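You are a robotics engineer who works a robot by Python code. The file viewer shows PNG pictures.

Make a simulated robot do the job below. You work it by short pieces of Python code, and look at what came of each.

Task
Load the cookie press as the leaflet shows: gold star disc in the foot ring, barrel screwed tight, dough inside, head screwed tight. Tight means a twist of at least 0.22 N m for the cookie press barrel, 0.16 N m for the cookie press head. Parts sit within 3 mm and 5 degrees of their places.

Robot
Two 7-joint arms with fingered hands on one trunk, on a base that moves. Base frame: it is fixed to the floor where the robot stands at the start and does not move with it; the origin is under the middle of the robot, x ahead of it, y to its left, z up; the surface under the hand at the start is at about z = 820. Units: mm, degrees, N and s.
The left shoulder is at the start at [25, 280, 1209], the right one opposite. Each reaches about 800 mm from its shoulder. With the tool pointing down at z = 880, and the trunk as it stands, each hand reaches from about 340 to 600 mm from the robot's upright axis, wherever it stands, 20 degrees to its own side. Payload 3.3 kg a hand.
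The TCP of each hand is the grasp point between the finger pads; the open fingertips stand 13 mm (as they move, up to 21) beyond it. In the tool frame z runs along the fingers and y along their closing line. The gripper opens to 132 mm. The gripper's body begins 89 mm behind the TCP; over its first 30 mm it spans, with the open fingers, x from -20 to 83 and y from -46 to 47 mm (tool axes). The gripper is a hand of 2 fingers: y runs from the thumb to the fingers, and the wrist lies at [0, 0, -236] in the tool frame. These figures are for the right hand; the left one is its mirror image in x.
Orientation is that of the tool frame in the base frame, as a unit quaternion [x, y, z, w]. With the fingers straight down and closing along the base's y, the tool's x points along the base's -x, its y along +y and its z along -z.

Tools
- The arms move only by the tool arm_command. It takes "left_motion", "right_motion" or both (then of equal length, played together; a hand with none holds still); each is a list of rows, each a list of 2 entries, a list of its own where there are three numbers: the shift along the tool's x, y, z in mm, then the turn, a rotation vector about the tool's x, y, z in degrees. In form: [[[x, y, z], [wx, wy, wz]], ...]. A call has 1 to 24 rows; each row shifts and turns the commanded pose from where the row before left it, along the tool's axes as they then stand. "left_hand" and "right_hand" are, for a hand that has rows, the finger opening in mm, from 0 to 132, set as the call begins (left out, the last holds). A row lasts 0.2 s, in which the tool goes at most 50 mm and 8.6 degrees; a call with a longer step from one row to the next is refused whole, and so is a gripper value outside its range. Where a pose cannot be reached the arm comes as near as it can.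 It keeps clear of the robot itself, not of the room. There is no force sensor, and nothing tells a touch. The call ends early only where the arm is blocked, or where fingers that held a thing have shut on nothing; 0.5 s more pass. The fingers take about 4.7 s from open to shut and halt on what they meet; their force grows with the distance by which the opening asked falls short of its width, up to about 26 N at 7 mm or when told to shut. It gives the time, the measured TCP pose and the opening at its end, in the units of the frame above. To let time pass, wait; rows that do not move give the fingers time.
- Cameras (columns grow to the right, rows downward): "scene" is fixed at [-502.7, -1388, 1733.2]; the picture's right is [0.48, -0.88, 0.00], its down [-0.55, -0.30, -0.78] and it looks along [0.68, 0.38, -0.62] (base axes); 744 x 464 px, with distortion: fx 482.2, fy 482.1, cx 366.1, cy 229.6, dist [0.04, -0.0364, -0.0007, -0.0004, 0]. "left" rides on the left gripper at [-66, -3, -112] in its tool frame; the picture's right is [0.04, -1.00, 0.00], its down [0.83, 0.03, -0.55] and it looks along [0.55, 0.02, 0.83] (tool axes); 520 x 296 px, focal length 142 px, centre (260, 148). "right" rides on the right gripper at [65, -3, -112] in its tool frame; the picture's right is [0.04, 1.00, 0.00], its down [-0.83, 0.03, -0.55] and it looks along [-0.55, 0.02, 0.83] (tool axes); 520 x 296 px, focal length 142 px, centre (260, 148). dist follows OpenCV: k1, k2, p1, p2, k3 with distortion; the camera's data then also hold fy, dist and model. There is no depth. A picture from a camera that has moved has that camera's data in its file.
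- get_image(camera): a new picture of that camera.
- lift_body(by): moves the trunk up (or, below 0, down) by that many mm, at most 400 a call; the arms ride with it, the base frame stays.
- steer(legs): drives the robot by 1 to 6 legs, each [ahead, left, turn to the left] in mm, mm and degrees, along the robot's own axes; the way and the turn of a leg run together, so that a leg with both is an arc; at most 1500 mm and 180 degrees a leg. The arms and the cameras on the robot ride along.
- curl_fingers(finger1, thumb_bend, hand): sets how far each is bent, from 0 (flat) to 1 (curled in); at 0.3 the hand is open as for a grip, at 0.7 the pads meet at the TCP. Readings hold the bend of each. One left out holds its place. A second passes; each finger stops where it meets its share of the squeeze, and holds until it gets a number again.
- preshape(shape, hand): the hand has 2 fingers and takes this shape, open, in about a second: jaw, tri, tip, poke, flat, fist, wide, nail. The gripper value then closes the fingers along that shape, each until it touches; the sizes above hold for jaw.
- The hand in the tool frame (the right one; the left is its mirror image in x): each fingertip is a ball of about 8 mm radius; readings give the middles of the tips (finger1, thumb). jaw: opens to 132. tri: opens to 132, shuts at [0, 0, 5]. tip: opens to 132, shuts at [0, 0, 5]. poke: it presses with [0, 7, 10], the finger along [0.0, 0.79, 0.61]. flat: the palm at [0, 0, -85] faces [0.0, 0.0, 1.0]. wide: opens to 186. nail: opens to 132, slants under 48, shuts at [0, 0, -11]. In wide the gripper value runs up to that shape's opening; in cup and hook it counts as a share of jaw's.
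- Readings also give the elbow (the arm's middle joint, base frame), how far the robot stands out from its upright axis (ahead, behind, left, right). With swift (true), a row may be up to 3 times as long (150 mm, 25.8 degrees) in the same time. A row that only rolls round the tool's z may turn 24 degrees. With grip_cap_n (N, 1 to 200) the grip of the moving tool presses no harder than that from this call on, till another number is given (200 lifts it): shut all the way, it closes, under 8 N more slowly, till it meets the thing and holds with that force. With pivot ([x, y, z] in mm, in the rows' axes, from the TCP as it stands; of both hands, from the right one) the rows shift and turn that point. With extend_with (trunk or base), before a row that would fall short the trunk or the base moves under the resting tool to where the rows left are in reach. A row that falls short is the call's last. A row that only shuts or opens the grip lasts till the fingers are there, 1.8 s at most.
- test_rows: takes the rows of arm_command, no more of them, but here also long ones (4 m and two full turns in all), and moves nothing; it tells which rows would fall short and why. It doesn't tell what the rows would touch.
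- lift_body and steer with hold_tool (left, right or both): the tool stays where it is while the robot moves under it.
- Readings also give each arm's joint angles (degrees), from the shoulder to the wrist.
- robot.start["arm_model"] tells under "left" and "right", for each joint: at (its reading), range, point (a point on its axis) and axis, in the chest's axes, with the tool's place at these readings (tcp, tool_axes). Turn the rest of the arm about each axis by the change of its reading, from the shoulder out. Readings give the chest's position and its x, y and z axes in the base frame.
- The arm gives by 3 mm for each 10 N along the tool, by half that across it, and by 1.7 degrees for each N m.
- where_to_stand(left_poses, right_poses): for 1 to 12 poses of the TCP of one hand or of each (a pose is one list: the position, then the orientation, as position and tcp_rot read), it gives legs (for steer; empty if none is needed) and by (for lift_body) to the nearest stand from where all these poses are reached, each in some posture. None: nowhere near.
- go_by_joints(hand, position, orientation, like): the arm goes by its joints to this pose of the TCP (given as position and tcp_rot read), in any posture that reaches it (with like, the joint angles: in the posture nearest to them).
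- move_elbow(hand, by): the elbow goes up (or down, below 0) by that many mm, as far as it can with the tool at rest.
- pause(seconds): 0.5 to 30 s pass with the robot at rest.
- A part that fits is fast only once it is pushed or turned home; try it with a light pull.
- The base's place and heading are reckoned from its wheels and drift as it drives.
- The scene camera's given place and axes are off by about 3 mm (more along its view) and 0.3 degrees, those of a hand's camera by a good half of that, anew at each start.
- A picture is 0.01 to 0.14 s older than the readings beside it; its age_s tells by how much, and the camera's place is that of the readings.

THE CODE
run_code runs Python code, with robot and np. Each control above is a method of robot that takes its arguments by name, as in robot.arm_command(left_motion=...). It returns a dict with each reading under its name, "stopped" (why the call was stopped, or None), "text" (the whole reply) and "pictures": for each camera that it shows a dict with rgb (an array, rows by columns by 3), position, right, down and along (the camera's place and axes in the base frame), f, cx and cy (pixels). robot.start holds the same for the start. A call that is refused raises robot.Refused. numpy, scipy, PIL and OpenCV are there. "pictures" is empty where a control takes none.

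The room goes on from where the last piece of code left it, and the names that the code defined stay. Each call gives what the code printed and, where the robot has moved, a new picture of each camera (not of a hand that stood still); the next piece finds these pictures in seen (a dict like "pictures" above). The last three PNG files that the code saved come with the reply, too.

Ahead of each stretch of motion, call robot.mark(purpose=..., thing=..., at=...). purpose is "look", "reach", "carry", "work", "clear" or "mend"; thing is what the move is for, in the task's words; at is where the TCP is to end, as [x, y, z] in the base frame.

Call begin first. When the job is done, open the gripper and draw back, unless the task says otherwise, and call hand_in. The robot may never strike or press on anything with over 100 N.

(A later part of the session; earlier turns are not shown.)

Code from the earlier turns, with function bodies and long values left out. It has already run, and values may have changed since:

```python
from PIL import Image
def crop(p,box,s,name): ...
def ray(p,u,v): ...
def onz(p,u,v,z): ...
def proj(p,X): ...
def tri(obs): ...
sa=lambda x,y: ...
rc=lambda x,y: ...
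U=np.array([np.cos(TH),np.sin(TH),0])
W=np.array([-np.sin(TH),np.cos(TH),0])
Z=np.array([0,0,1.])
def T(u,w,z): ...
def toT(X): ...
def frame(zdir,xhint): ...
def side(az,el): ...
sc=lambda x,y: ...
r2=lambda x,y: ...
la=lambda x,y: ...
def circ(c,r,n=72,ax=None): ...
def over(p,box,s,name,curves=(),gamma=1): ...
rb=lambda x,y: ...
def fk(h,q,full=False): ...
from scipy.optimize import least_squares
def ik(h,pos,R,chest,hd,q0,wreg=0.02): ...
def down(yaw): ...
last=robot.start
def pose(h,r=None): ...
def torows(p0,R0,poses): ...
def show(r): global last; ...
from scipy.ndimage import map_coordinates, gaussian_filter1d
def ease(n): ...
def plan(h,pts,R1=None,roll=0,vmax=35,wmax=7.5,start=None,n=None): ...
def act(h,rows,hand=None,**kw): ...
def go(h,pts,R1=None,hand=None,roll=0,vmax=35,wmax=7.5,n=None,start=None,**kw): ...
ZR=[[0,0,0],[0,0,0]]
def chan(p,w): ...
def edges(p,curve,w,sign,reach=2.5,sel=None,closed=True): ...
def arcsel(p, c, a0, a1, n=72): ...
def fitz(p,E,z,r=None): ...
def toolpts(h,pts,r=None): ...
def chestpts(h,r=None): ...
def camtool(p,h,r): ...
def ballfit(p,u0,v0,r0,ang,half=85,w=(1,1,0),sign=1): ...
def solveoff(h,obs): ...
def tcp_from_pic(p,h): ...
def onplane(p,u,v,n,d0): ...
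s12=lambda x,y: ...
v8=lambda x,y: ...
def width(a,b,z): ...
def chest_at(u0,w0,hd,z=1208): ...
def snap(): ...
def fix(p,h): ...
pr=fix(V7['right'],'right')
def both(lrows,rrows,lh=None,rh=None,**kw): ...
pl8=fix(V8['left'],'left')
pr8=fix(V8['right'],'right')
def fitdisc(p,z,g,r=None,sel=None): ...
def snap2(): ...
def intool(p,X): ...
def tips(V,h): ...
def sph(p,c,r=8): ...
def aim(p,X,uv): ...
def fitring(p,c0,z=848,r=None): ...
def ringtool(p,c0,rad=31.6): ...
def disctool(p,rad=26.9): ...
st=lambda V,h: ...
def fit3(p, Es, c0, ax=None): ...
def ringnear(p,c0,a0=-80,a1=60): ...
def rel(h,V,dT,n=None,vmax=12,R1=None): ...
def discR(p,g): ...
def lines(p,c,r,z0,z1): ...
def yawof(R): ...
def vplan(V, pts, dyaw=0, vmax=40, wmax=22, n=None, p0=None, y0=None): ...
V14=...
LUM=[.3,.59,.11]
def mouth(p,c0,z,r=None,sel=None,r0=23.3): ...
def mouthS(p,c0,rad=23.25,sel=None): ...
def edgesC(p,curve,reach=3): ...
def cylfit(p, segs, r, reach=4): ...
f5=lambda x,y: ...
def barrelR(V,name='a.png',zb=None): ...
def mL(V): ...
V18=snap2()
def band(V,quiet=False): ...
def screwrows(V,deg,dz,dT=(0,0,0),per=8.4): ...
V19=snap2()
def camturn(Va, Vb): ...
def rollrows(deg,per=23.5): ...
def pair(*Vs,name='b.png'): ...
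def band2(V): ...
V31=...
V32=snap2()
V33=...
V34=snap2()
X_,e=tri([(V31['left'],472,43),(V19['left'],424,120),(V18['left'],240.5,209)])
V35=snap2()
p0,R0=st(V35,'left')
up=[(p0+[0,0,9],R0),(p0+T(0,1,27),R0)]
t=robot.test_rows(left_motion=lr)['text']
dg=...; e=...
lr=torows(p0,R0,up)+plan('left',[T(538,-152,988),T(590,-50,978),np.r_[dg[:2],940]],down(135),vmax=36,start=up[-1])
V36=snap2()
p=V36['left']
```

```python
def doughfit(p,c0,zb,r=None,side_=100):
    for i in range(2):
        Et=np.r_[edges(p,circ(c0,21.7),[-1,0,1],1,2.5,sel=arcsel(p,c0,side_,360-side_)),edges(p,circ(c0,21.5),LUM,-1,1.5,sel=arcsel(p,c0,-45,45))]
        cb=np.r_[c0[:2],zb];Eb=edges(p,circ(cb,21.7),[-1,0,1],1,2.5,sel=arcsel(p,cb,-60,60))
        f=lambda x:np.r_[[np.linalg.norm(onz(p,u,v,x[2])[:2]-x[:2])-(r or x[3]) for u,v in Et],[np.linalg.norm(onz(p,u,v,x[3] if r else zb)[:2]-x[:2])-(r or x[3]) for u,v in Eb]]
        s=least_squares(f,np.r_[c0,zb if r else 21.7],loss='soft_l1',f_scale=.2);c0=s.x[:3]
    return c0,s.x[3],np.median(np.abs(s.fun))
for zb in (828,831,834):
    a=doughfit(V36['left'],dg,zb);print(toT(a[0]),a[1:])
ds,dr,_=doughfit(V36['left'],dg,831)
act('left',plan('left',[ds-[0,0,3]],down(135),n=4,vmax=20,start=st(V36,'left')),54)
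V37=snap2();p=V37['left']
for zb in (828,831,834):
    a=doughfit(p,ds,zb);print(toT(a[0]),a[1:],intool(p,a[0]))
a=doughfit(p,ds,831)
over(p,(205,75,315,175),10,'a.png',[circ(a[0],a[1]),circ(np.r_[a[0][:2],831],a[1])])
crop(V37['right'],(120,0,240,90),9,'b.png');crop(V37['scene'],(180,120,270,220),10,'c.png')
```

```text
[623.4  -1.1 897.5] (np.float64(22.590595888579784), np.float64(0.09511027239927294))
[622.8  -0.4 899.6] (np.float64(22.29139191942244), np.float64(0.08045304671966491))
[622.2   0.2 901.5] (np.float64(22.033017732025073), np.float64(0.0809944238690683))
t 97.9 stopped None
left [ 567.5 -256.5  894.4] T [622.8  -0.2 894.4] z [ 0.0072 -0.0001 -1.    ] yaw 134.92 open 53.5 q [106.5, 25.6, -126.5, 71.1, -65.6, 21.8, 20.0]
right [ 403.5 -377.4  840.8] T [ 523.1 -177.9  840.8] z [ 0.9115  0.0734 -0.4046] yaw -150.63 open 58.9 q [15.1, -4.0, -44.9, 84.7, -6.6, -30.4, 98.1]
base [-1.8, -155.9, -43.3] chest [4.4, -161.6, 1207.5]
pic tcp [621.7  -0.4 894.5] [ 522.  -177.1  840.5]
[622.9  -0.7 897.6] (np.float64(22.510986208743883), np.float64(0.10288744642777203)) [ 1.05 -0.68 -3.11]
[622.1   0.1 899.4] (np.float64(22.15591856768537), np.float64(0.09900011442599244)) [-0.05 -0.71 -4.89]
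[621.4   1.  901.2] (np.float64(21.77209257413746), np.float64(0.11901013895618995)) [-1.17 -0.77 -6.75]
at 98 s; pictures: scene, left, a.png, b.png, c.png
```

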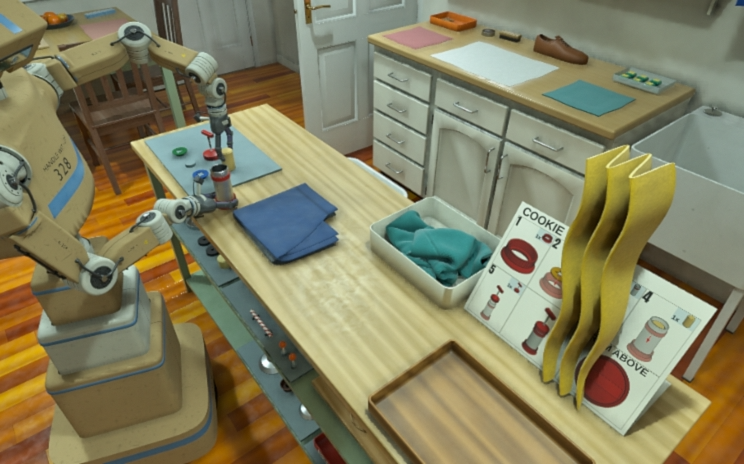

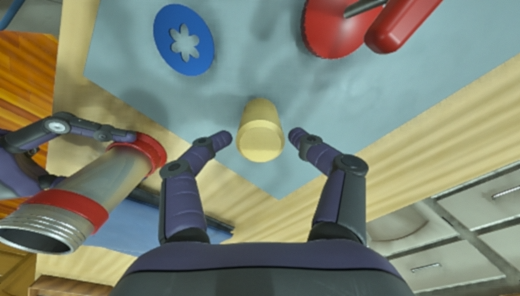

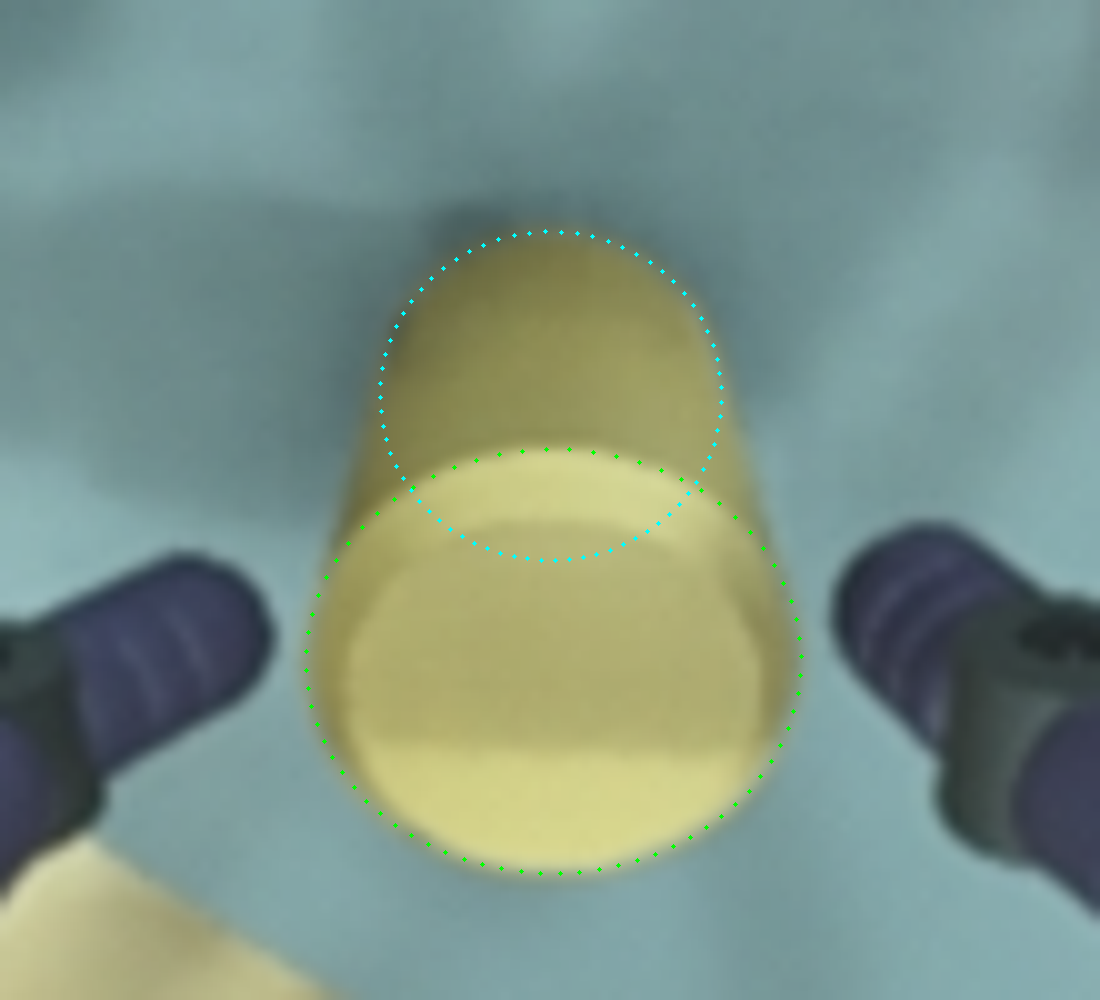

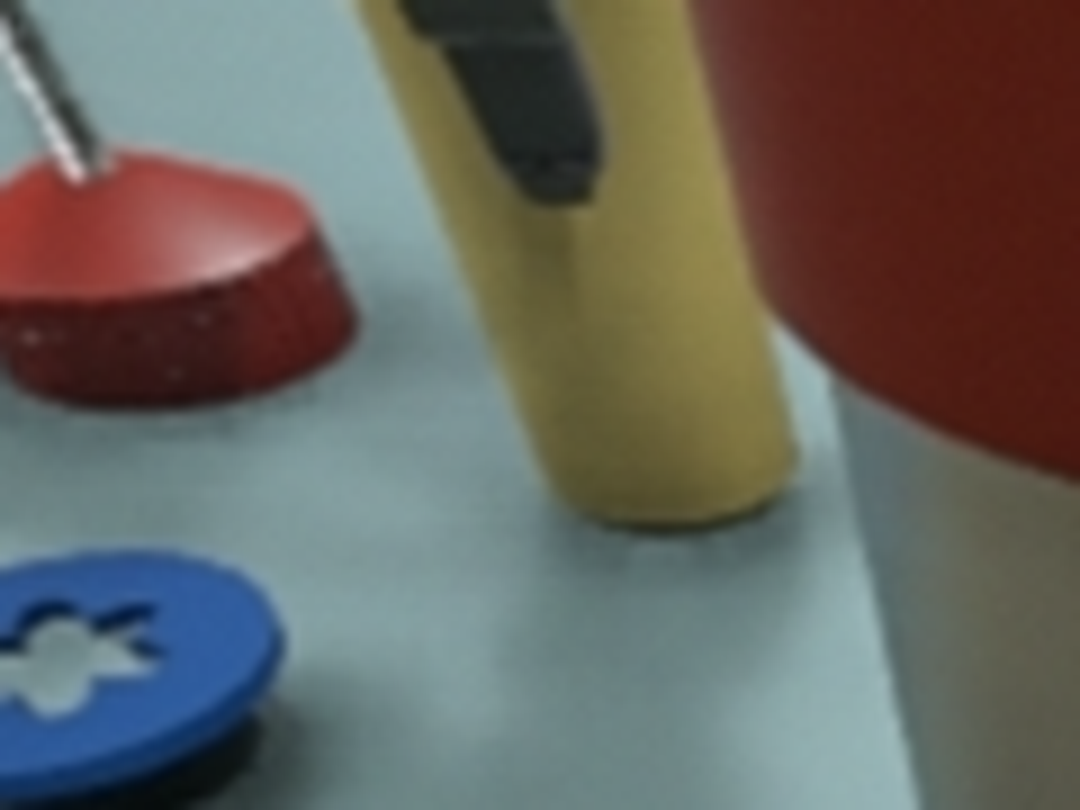

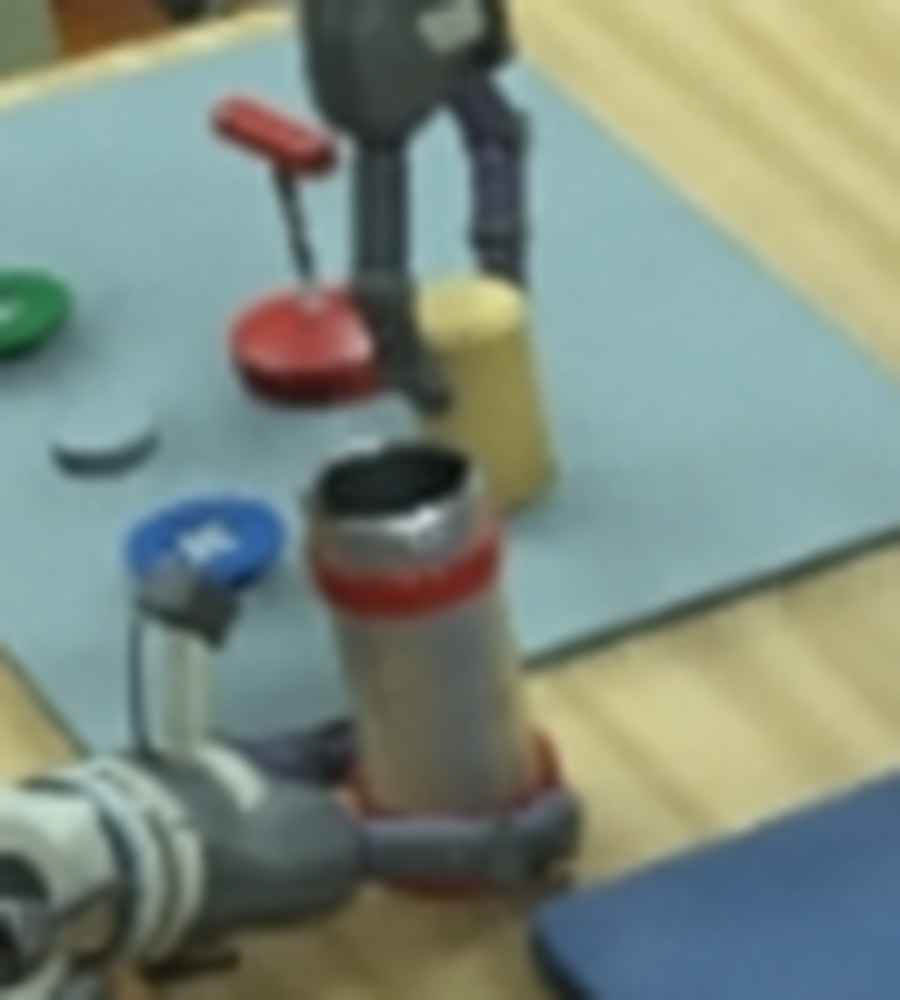

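```python
act('left',[[[-.1,-.9,0],[0,0,0]],ZR,ZR],0,grip_cap_n=5)
V38=snap2();p=V38['left'];a=doughfit(p,a[0],831,side_=120);print(toT(a[0]),a[1:],intool(p,a[0]),last['left_fingertips'])
p0,R0=st(V38,'left');up=[(p0+[0,0,6],R0),(p0+[0,0,22],R0)]
lr=torows(p0,R0,up)+plan('left',[T(614,-18,970),T(580,-80,1030),T(526.7,-176.3,1036)],down(140),vmax=32,start=up[-1])
t=robot.test_rows(left_motion=lr)['text'];print(t)
if t.startswith('every') and 38<last['left_opening']<46 and abs(intool(p,a[0])[0])<1.5:
    robot.mark(purpose='carry',thing='dough',at=list(T(526.7,-176.3,969)))
    act('left',lr);V39=snap2()
    crop(V39['left'],(205,65,315,175),10,'a.png');crop(V39['scene'],(180,110,270,220),10,'c.png')
```

```text
t 99.3 stopped None
left [ 567.5 -256.4  894.2] T [622.7  -0.1 894.2] z [ 0.0072 -0.0001 -1.    ] yaw 134.92 open 40.2 q [106.4, 25.6, -126.6, 70.8, -65.5, 21.9, 19.7]
right [ 403.5 -377.4  840.8] T [ 523.1 -177.9  840.8] z [ 0.9115  0.0734 -0.4046] yaw -150.63 open 58.9 q [15.1, -4.0, -44.9, 84.7, -6.6, -30.4, 98.1]
base [-1.8, -155.9, -43.3] chest [4.4, -161.6, 1207.5]
pic tcp [624.8   0.4 894.7] [ 522.  -177.1  840.6]
[625.   -0.4 899.3] (np.float64(22.41852831205195), np.float64(0.08190983144584685)) [ 0.66  0.37 -4.65] [[-0.3, 27.8, 5.0], [0.6, -29.0, 4.9]]
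every row is in reach
left fingertips at the last pose, as now bent (base frame): [[381.0, -389.0, 1031.0], [431.0, -365.0, 1030.0]]
t 102.9 stopped None
left [ 406.4 -377.7 1034. ] T [ 525.8 -177.  1034. ] z [-0.0061  0.0015 -1.    ] yaw 140.03 open 39.4 q [123.9, -0.1, -120.2, 70.9, -72.7, 40.6, 47.3]
right [ 403.  -377.9  840.8] T [ 522.8 -178.6  840.8] z [ 0.9115  0.0734 -0.4046] yaw -150.63 open 59.1 q [15.1, -4.0, -44.9, 84.5, -6.5, -30.2, 98.1]
base [-1.8, -155.9, -43.3] chest [4.4, -161.1, 1207.9]
pic tcp [ 525.1 -175.5 1036.6] [ 523.4 -177.   840.7]
at 103 s; pictures: scene, left, a.png, c.png
```

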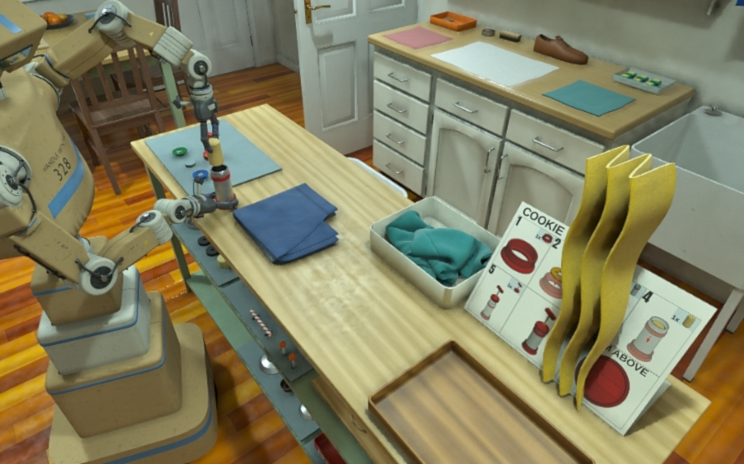

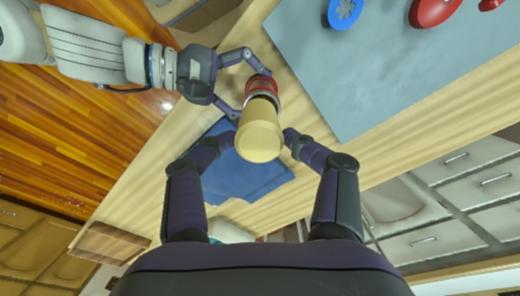

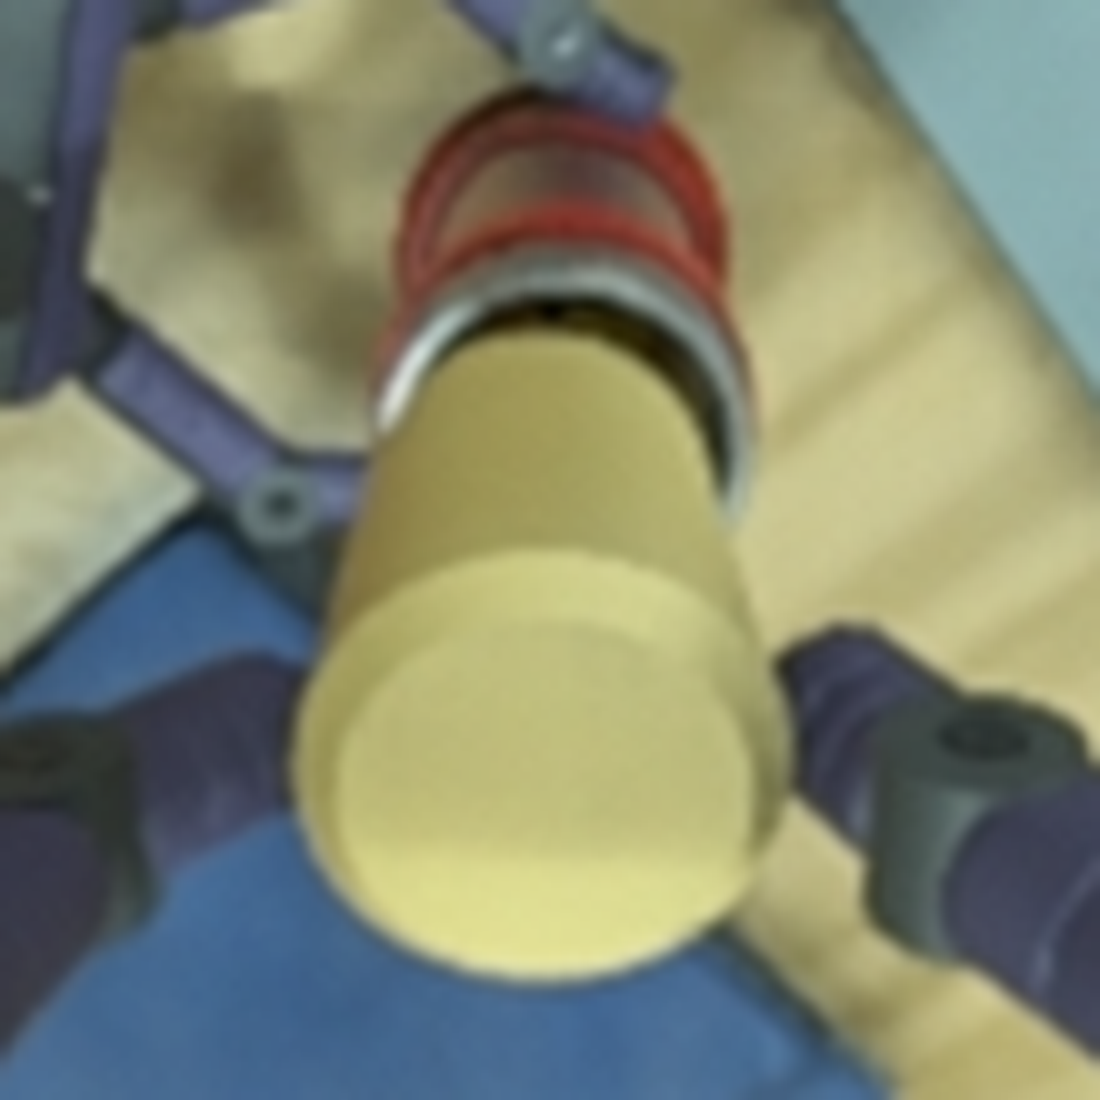

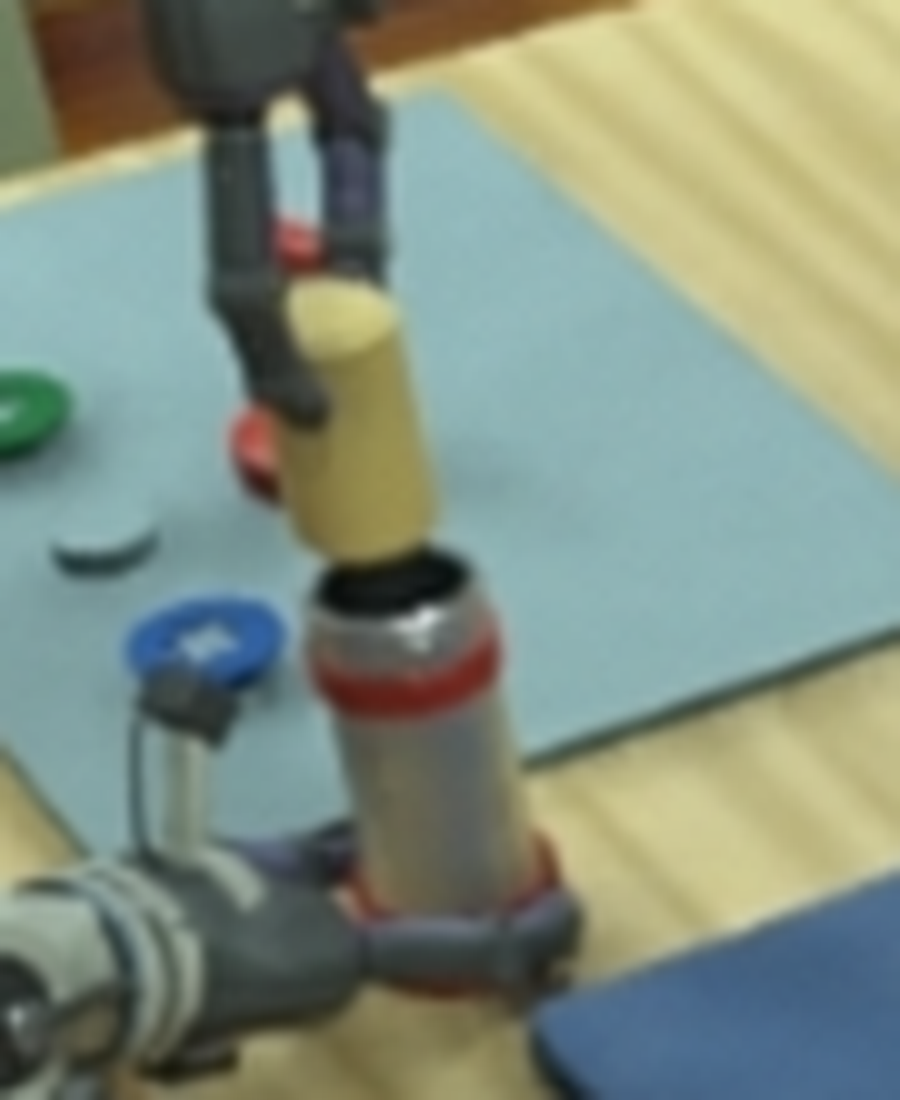

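```python
def doughoff(V,zm=954):
    p=V['left'];m=T(527,-176,zm)
    for i in range(2):
        E=edges(p,circ(m,23.25),LUM,1,2,sel=arcsel(p,m,-75,75));m=fitz(p,E,zm,23.25)[0]
    cb=p['tcp']+p['R'].apply([.5,.4,63.7])
    for i in range(2):
        E=edges(p,circ(cb,22.2),[1,1,-.5],-1,1.8,sel=arcsel(p,cb,-65,65));cb=fitz(p,E,cb[2],22.2)[0]
    print('mouth',toT(m),'dough',toT(cb),'d',toT(m-cb));over(p,(235,80,285,125),20,'a.png',[circ(m,23.25),circ(cb,22.2)])
    return m,cb
m,cb=doughoff(V39)
S9=V39['scene']
def scene_lat(S9,c,r,z0,z1,w,sign):
    # lateral offset of a vertical cylinder from c, as the scene camera sees it
    d=np.array(c[:2])-S9['position'][:2];d/=np.linalg.norm(d);n=np.array([d[1],-d[0],0]);s=np.arange(-r-16,r+16,.25);im=chan(S9,w);v=0
    for z in np.linspace(z0,z1,12):
        q=proj(S9,np.r_[c[:2],z]+np.outer(s,n));v=v+map_coordinates(im,[q[:,1],q[:,0]],order=3)
    g=gaussian_filter1d(v,6,order=1)*sign;a,b=s[np.argmax(g)],s[np.argmin(g)];return round((a+b)/2,2),round(b-a,1),toT(n*10)/10
print('dough',scene_lat(S9,m,22,970,982,[.5,.5,-1],1),scene_lat(S9,m,22,1010,1030,[.5,.5,-1],1),'band',scene_lat(S9,m,27.5,921,929,[1,-1,0],1))
```

```text
mouth [ 526.5 -174.4  954. ] dough [ 524.1 -176.1  972.9] d [  2.4   1.8 -18.9]
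dough (np.float64(-9.38), np.float64(42.8), array([ 0.95, -0.3 ,  0.  ])) (np.float64(0.0), np.float64(24.0), array([ 0.95, -0.3 ,  0.  ])) band (np.float64(-6.75), np.float64(59.5), array([ 0.95, -0.3 ,  0.  ]))
at 103 s; pictures: a.png
```

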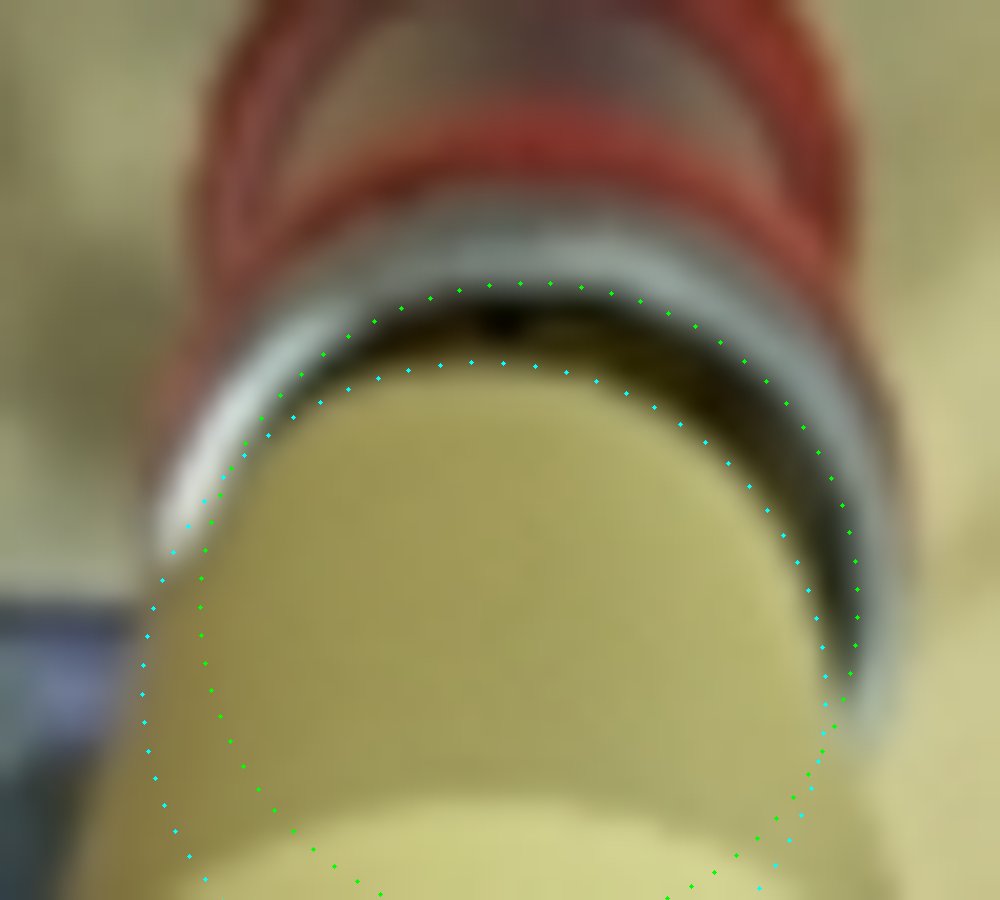

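```python
p0,R0=st(V39,'left');d=T(2.5,1.4,0)
act('left',torows(p0,R0,[(p0+d*k-[0,0,z],R0) for k,z in [(.7,3),(1,10),(1,17),(1,23)]]))
V40=snap2();print(band2(V40));camturn(V39,V40)
p=V40['left'];mm=T(527,-175.5,954)
over(p,(225,70,300,170),11,'a.png',[circ(mm,23.25)]);crop(V40['scene'],(180,110,270,220),10,'c.png')
print('dough',scene_lat(V40['scene'],m,22,958,968,[.5,.5,-1],1))
```

```text
t 104.0 stopped None
left [ 409.1 -376.1 1012.5] T [ 527.6 -174.4 1012.5] z [-0.0061  0.0015 -1.    ] yaw 140.03 open 39.4 q [121.1, 1.1, -120.0, 72.4, -71.3, 37.2, 48.4]
right [ 403.1 -377.9  840.8] T [ 522.9 -178.5  840.8] z [ 0.9115  0.0734 -0.4046] yaw -150.63 open 59.1 q [15.1, -4.0, -44.9, 84.5, -6.5, -30.2, 98.1]
base [-1.8, -155.9, -43.3] chest [4.5, -161.1, 1207.9]
pic tcp [ 527.2 -172.8 1012.4] [ 523.5 -176.9  840.8]
[73.88 -0.67]
right hand turned [-0.01 -0.   -0.01] shift [ 0.02  0.09 -0.07] 80
dough (np.float64(-7.62), np.float64(42.8), array([ 0.95, -0.3 ,  0.  ]))
at 104 s; pictures: scene, left, a.png, c.png
```

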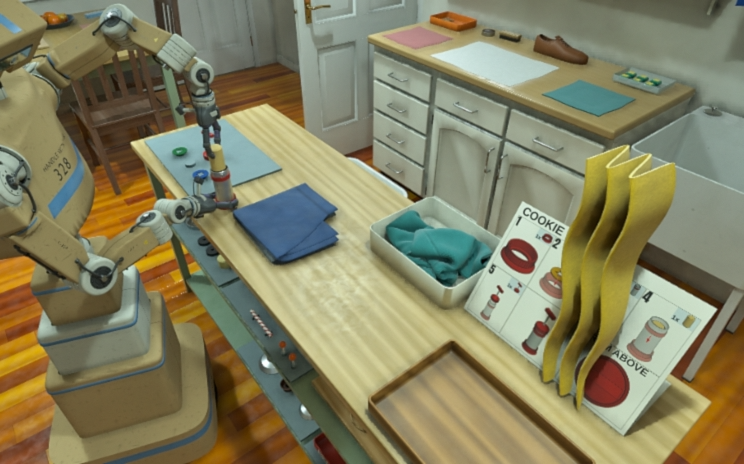

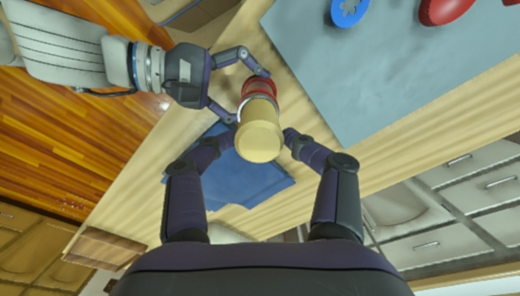

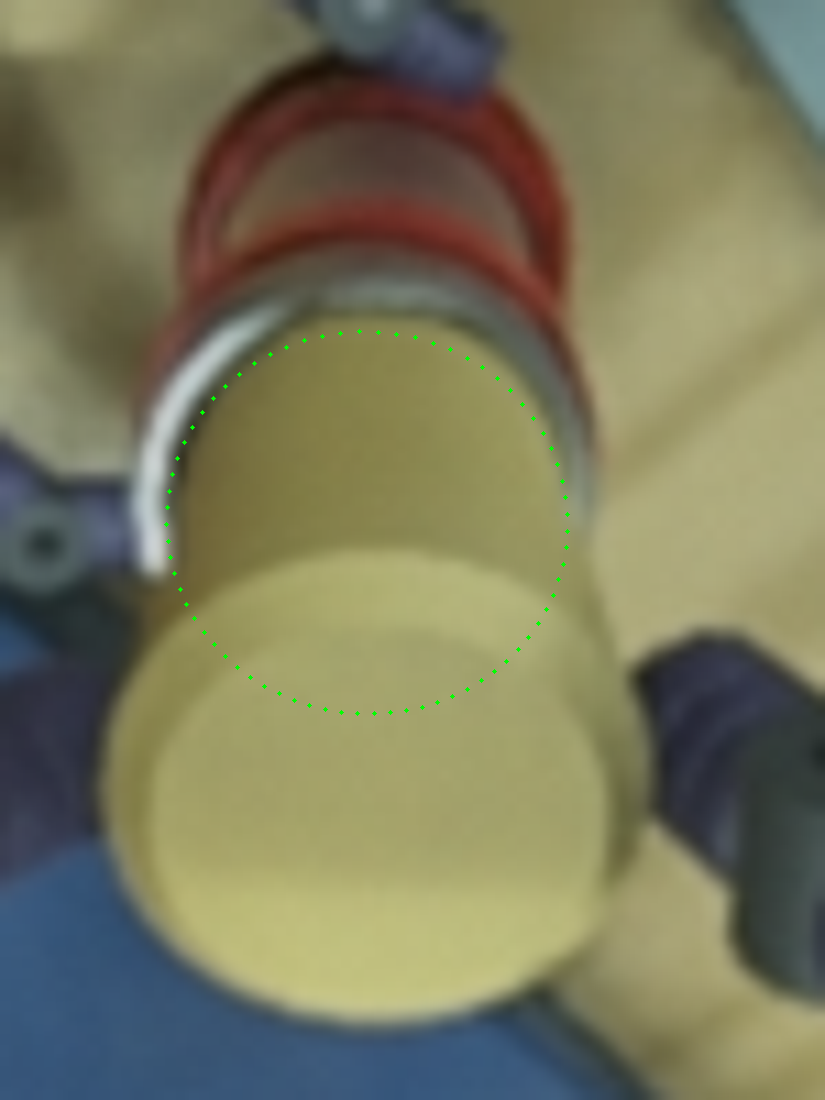

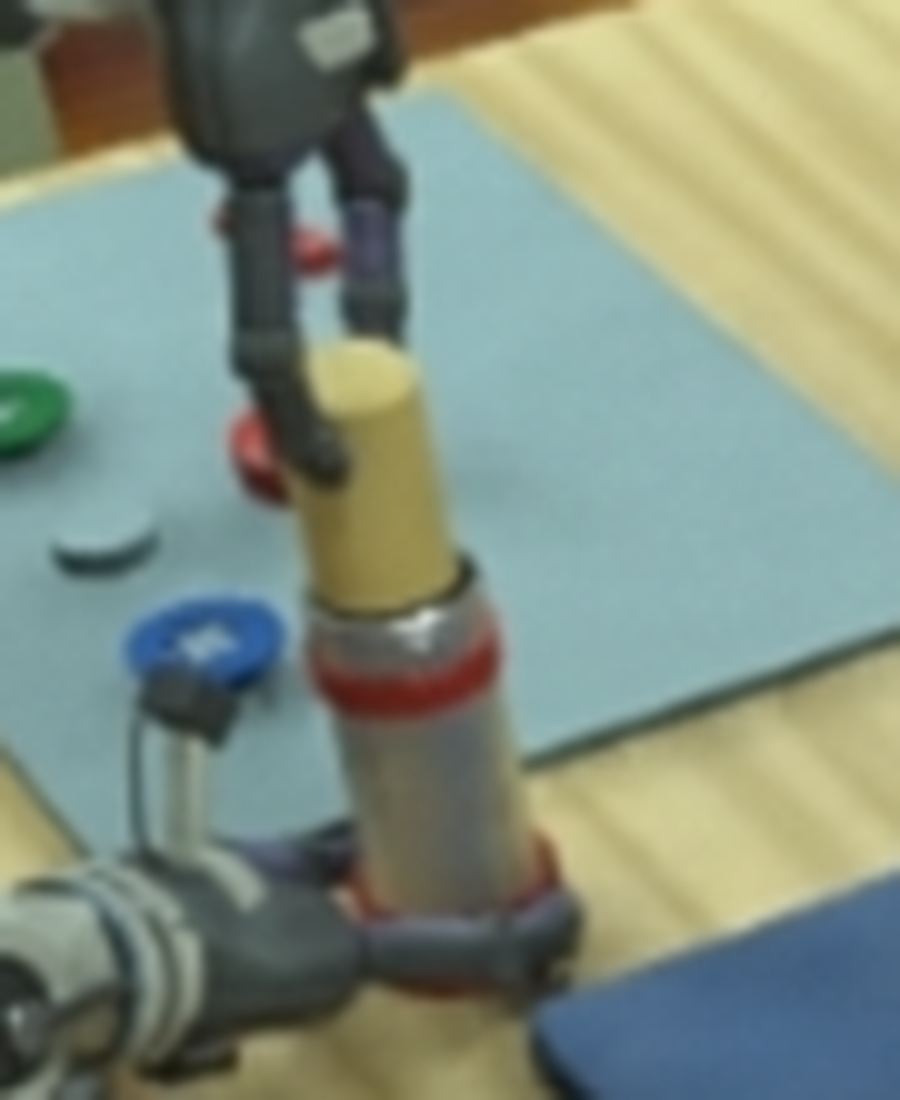

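```python
act('left',rel('left',V40,(-.6,-1.8,-44),n=6))
V41=snap2();b_=band2(V41);print(b_);camturn(V40,V41)
crop(V41['left'],(205,65,315,175),8,'a.png')
if abs(b_[0]-73.9)<1.2 and abs(b_[1]+.6)<2:
    robot.mark(purpose='clear',thing='dough',at=list(V41['left']['tcp']))
    act('left',[ZR,ZR],52);V42=snap2();print(band2(V42));mL(V42)
    over(V42['left'],(215,75,305,165),12,'b.png',gamma=.6);crop(V42['scene'],(180,110,270,220),10,'c.png')
```

```text
t 105.7 stopped None
left [ 409.5 -376.2  968. ] T [ 528.  -174.4  968. ] z [-0.0061  0.0015 -1.    ] yaw 140.03 open 39.4 q [115.5, 1.9, -119.9, 74.0, -68.5, 31.2, 50.7]
right [ 403.  -377.9  840.8] T [ 522.8 -178.6  840.8] z [ 0.9115  0.0734 -0.4046] yaw -150.63 open 59.1 q [15.1, -4.0, -44.9, 84.5, -6.5, -30.2, 98.1]
base [-1.8, -155.9, -43.3] chest [4.5, -161.1, 1207.9]
pic tcp [ 527.9 -175.   971.1] [ 523.4 -176.9  840.8]
[73.84 -0.71]
right hand turned [-0.   -0.   -0.01] shift [-0.01  0.01 -0.01] 80
t 106.8 stopped None
left [ 409.2 -379.5  969. ] T [ 529.1 -177.5  969. ] z [-0.0061  0.0015 -1.    ] yaw 140.03 open 50.8 q [115.5, 1.7, -120.0, 73.8, -68.5, 31.3, 50.6]
right [ 403.  -377.9  840.8] T [ 522.8 -178.6  840.8] z [ 0.9115  0.0734 -0.4046] yaw -150.63 open 59.1 q [15.1, -4.1, -44.9, 84.5, -6.5, -30.2, 98.1]
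base [-1.8, -155.9, -43.3] chest [4.4, -161.1, 1207.9]
pic tcp [ 527.8 -175.8  970.6] [ 523.4 -177.   840.8]
[73.86 -0.71]
mouth [ 524.  -174.1  979.7] [-4.05  1.25 -9.01]
at 107 s; pictures: scene, left, a.png, b.png, c.png
```

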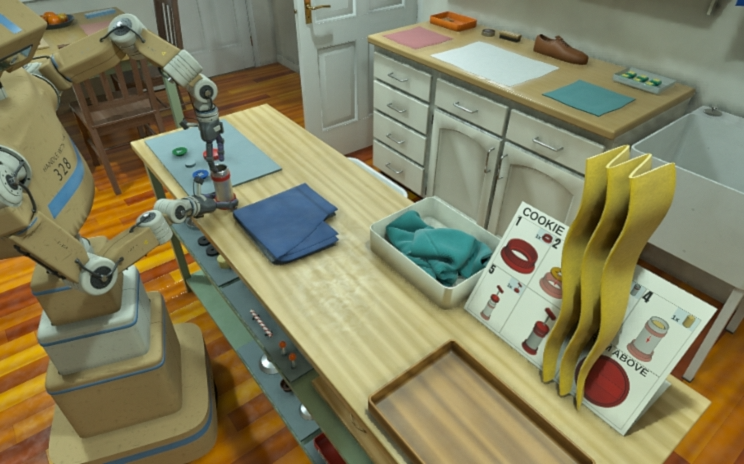

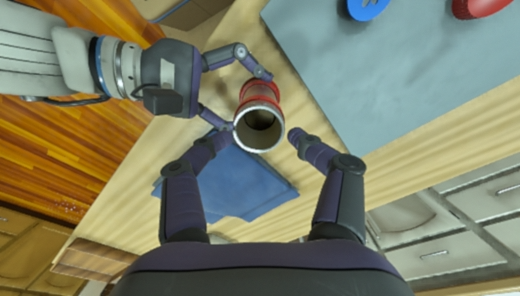

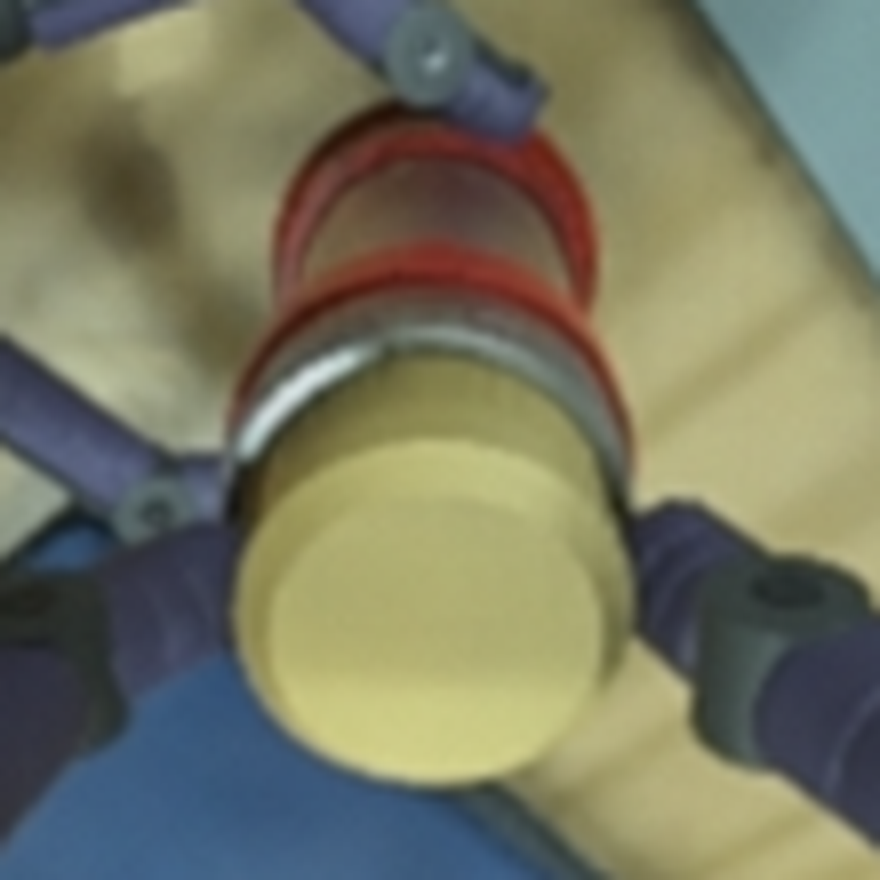

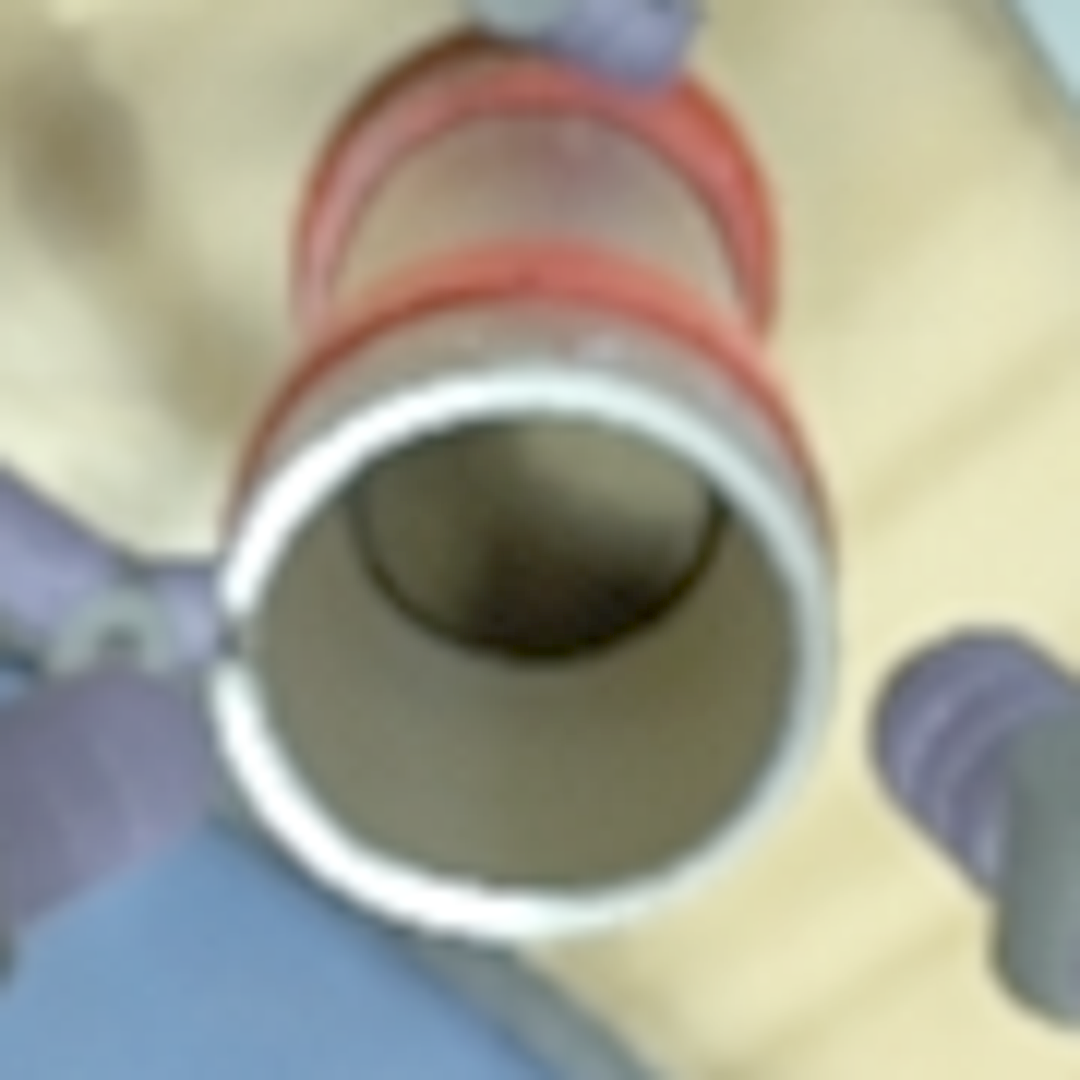

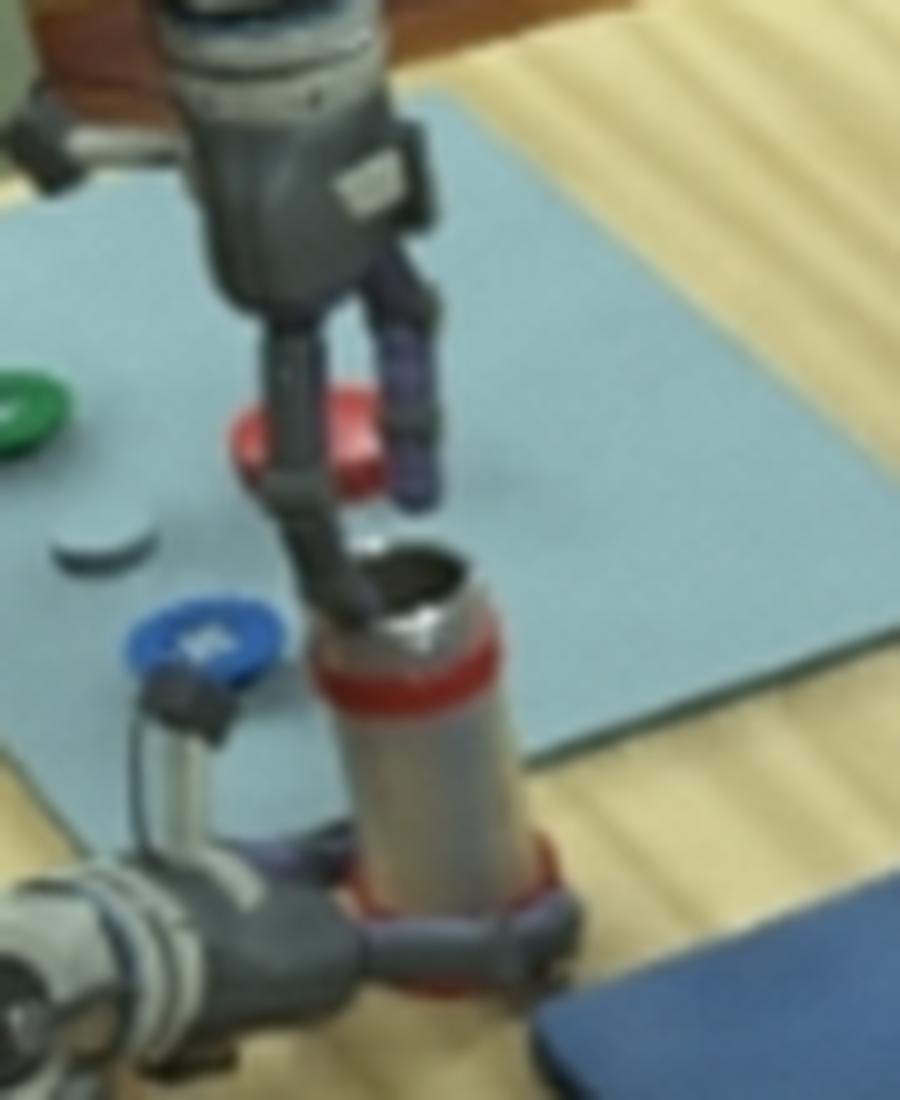

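```python
p=V42['left'];m=mouthS(p,onz(p,258.3,129,954));m=mouthS(p,m);print('mouth',toT(m));MOUTH=m
over(p,(225,90,295,160),10,'a.png',[circ(m,23.25),circ(m-[0,0,45],22.4)],gamma=.6)
def hbox(c,ang,L=70,Wd=18,H=18):
    a=np.radians(ang);e=np.cos(a)*U+np.sin(a)*W;n=np.cross(Z,e);out=[]
    for s in np.linspace(-1,1,15):
        for i in (-1,1):
            for j in (-1,1):
                out+= [c+e*s*L/2+n*i*Wd/2+Z*j*H/2,c+e*i*L/2+n*s*Wd/2+Z*j*H/2,c+e*i*L/2+n*j*Wd/2+Z*s*H/2]
    return np.array(out)
hc=T(608,115,930)
ims=[]
for p,box,s in [(pl8,(60,10,240,160),3.4),(V37['left'],(290,0,470,150),3.4),(V14['left'],(180,125,270,200),6.8)]:
    over(p,box,s,'b.png',[hbox(hc,115),circ(np.r_[hc[:2],850],31)]);ims.append(np.array(Image.open('b.png'))[:505])
Image.fromarray(np.hstack(ims)).save('b.png')
```

```text
mouth [ 526.5 -175.5  954.4]
at 107 s; pictures: a.png, b.png
```

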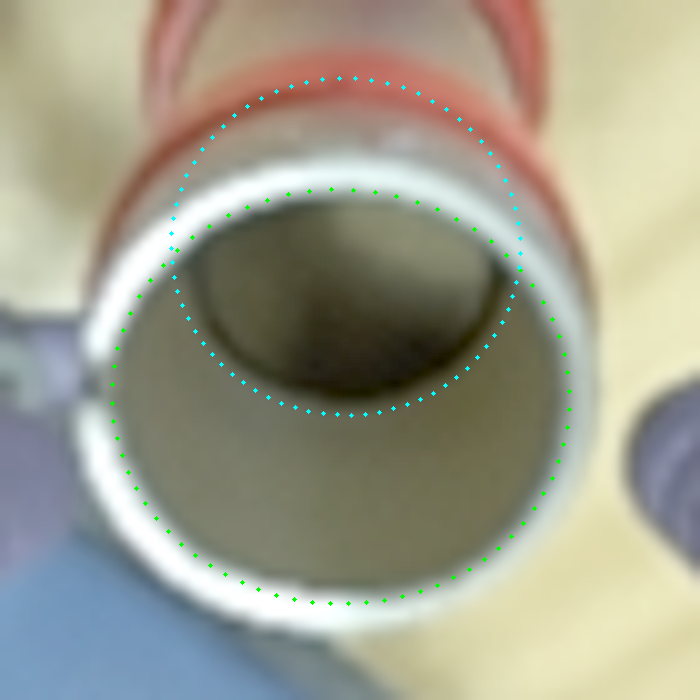

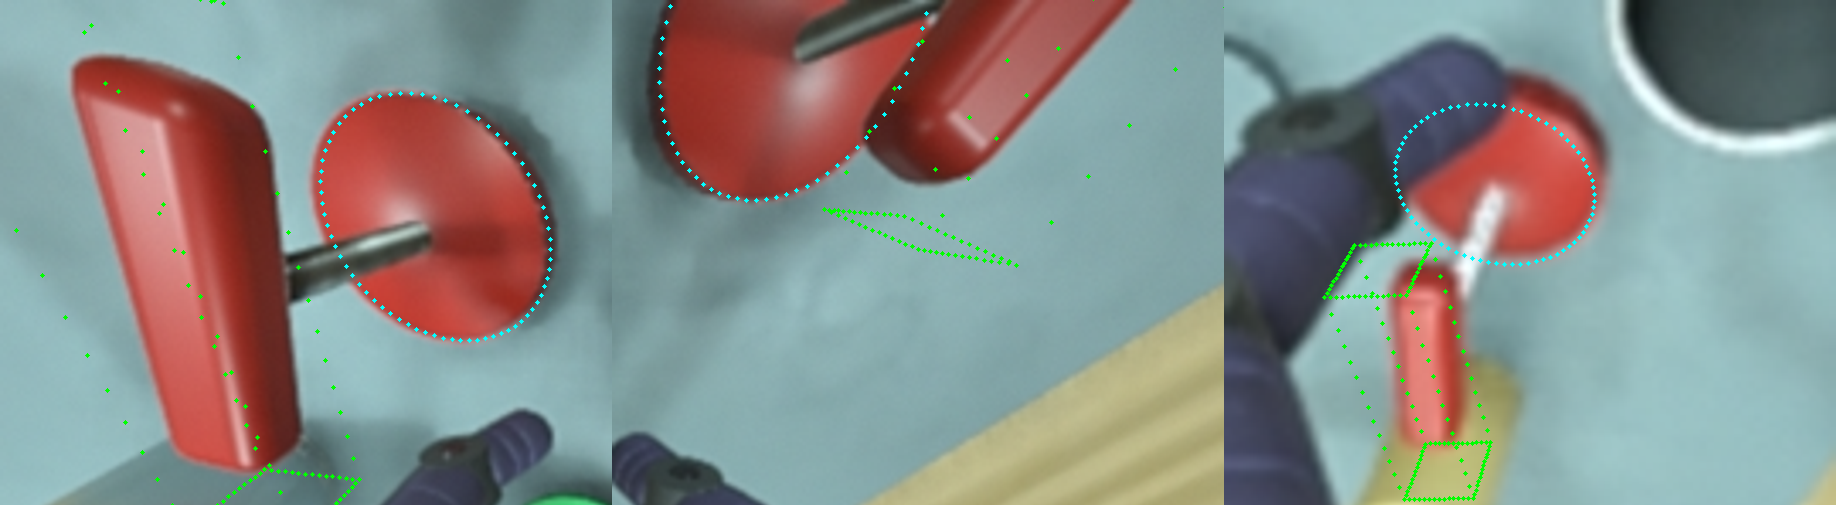

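```python
lr=plan('left',[T(535,-150,992),T(585,30,990),T(609,116,962)],down(196),vmax=38,start=st(V42,'left'))
t=robot.test_rows(left_motion=lr)['text'];print(len(lr),t)
if t.startswith('every'):
    robot.mark(purpose='reach',thing='cookie press head',at=list(T(609,116,930)))
    act('left',lr,78);V43=snap2();p=V43['left']
    over(p,(195,65,325,175),9,'a.png',[hbox(T(609,116,924),106,60,14,14),circ(T(609,116,850),31)])
```

```text
11 every row is in reach
left fingertips at the last pose, as now bent (base frame): [[596.0, -178.0, 955.0], [605.0, -110.0, 955.0]]
t 110.1 stopped None
left [ 601.4 -145.8  961.6] T [608.1 114.6 961.6] z [ 0.0063  0.0036 -1.    ] yaw -163.73 open 78.2 q [119.6, 44.5, -127.4, 82.7, -75.9, 21.2, 69.5]
right [ 403.3 -377.4  840.8] T [ 522.9 -178.   840.8] z [ 0.9115  0.0734 -0.4046] yaw -150.63 open 59.1 q [15.1, -4.0, -44.8, 84.7, -6.7, -30.3, 98.2]
base [-1.8, -155.9, -43.3] chest [5.5, -159.4, 1206.7]
pic tcp [606.4 115.  962.2] [ 522.  -177.9  841.5]
at 110 s; pictures: scene, left, a.png
```

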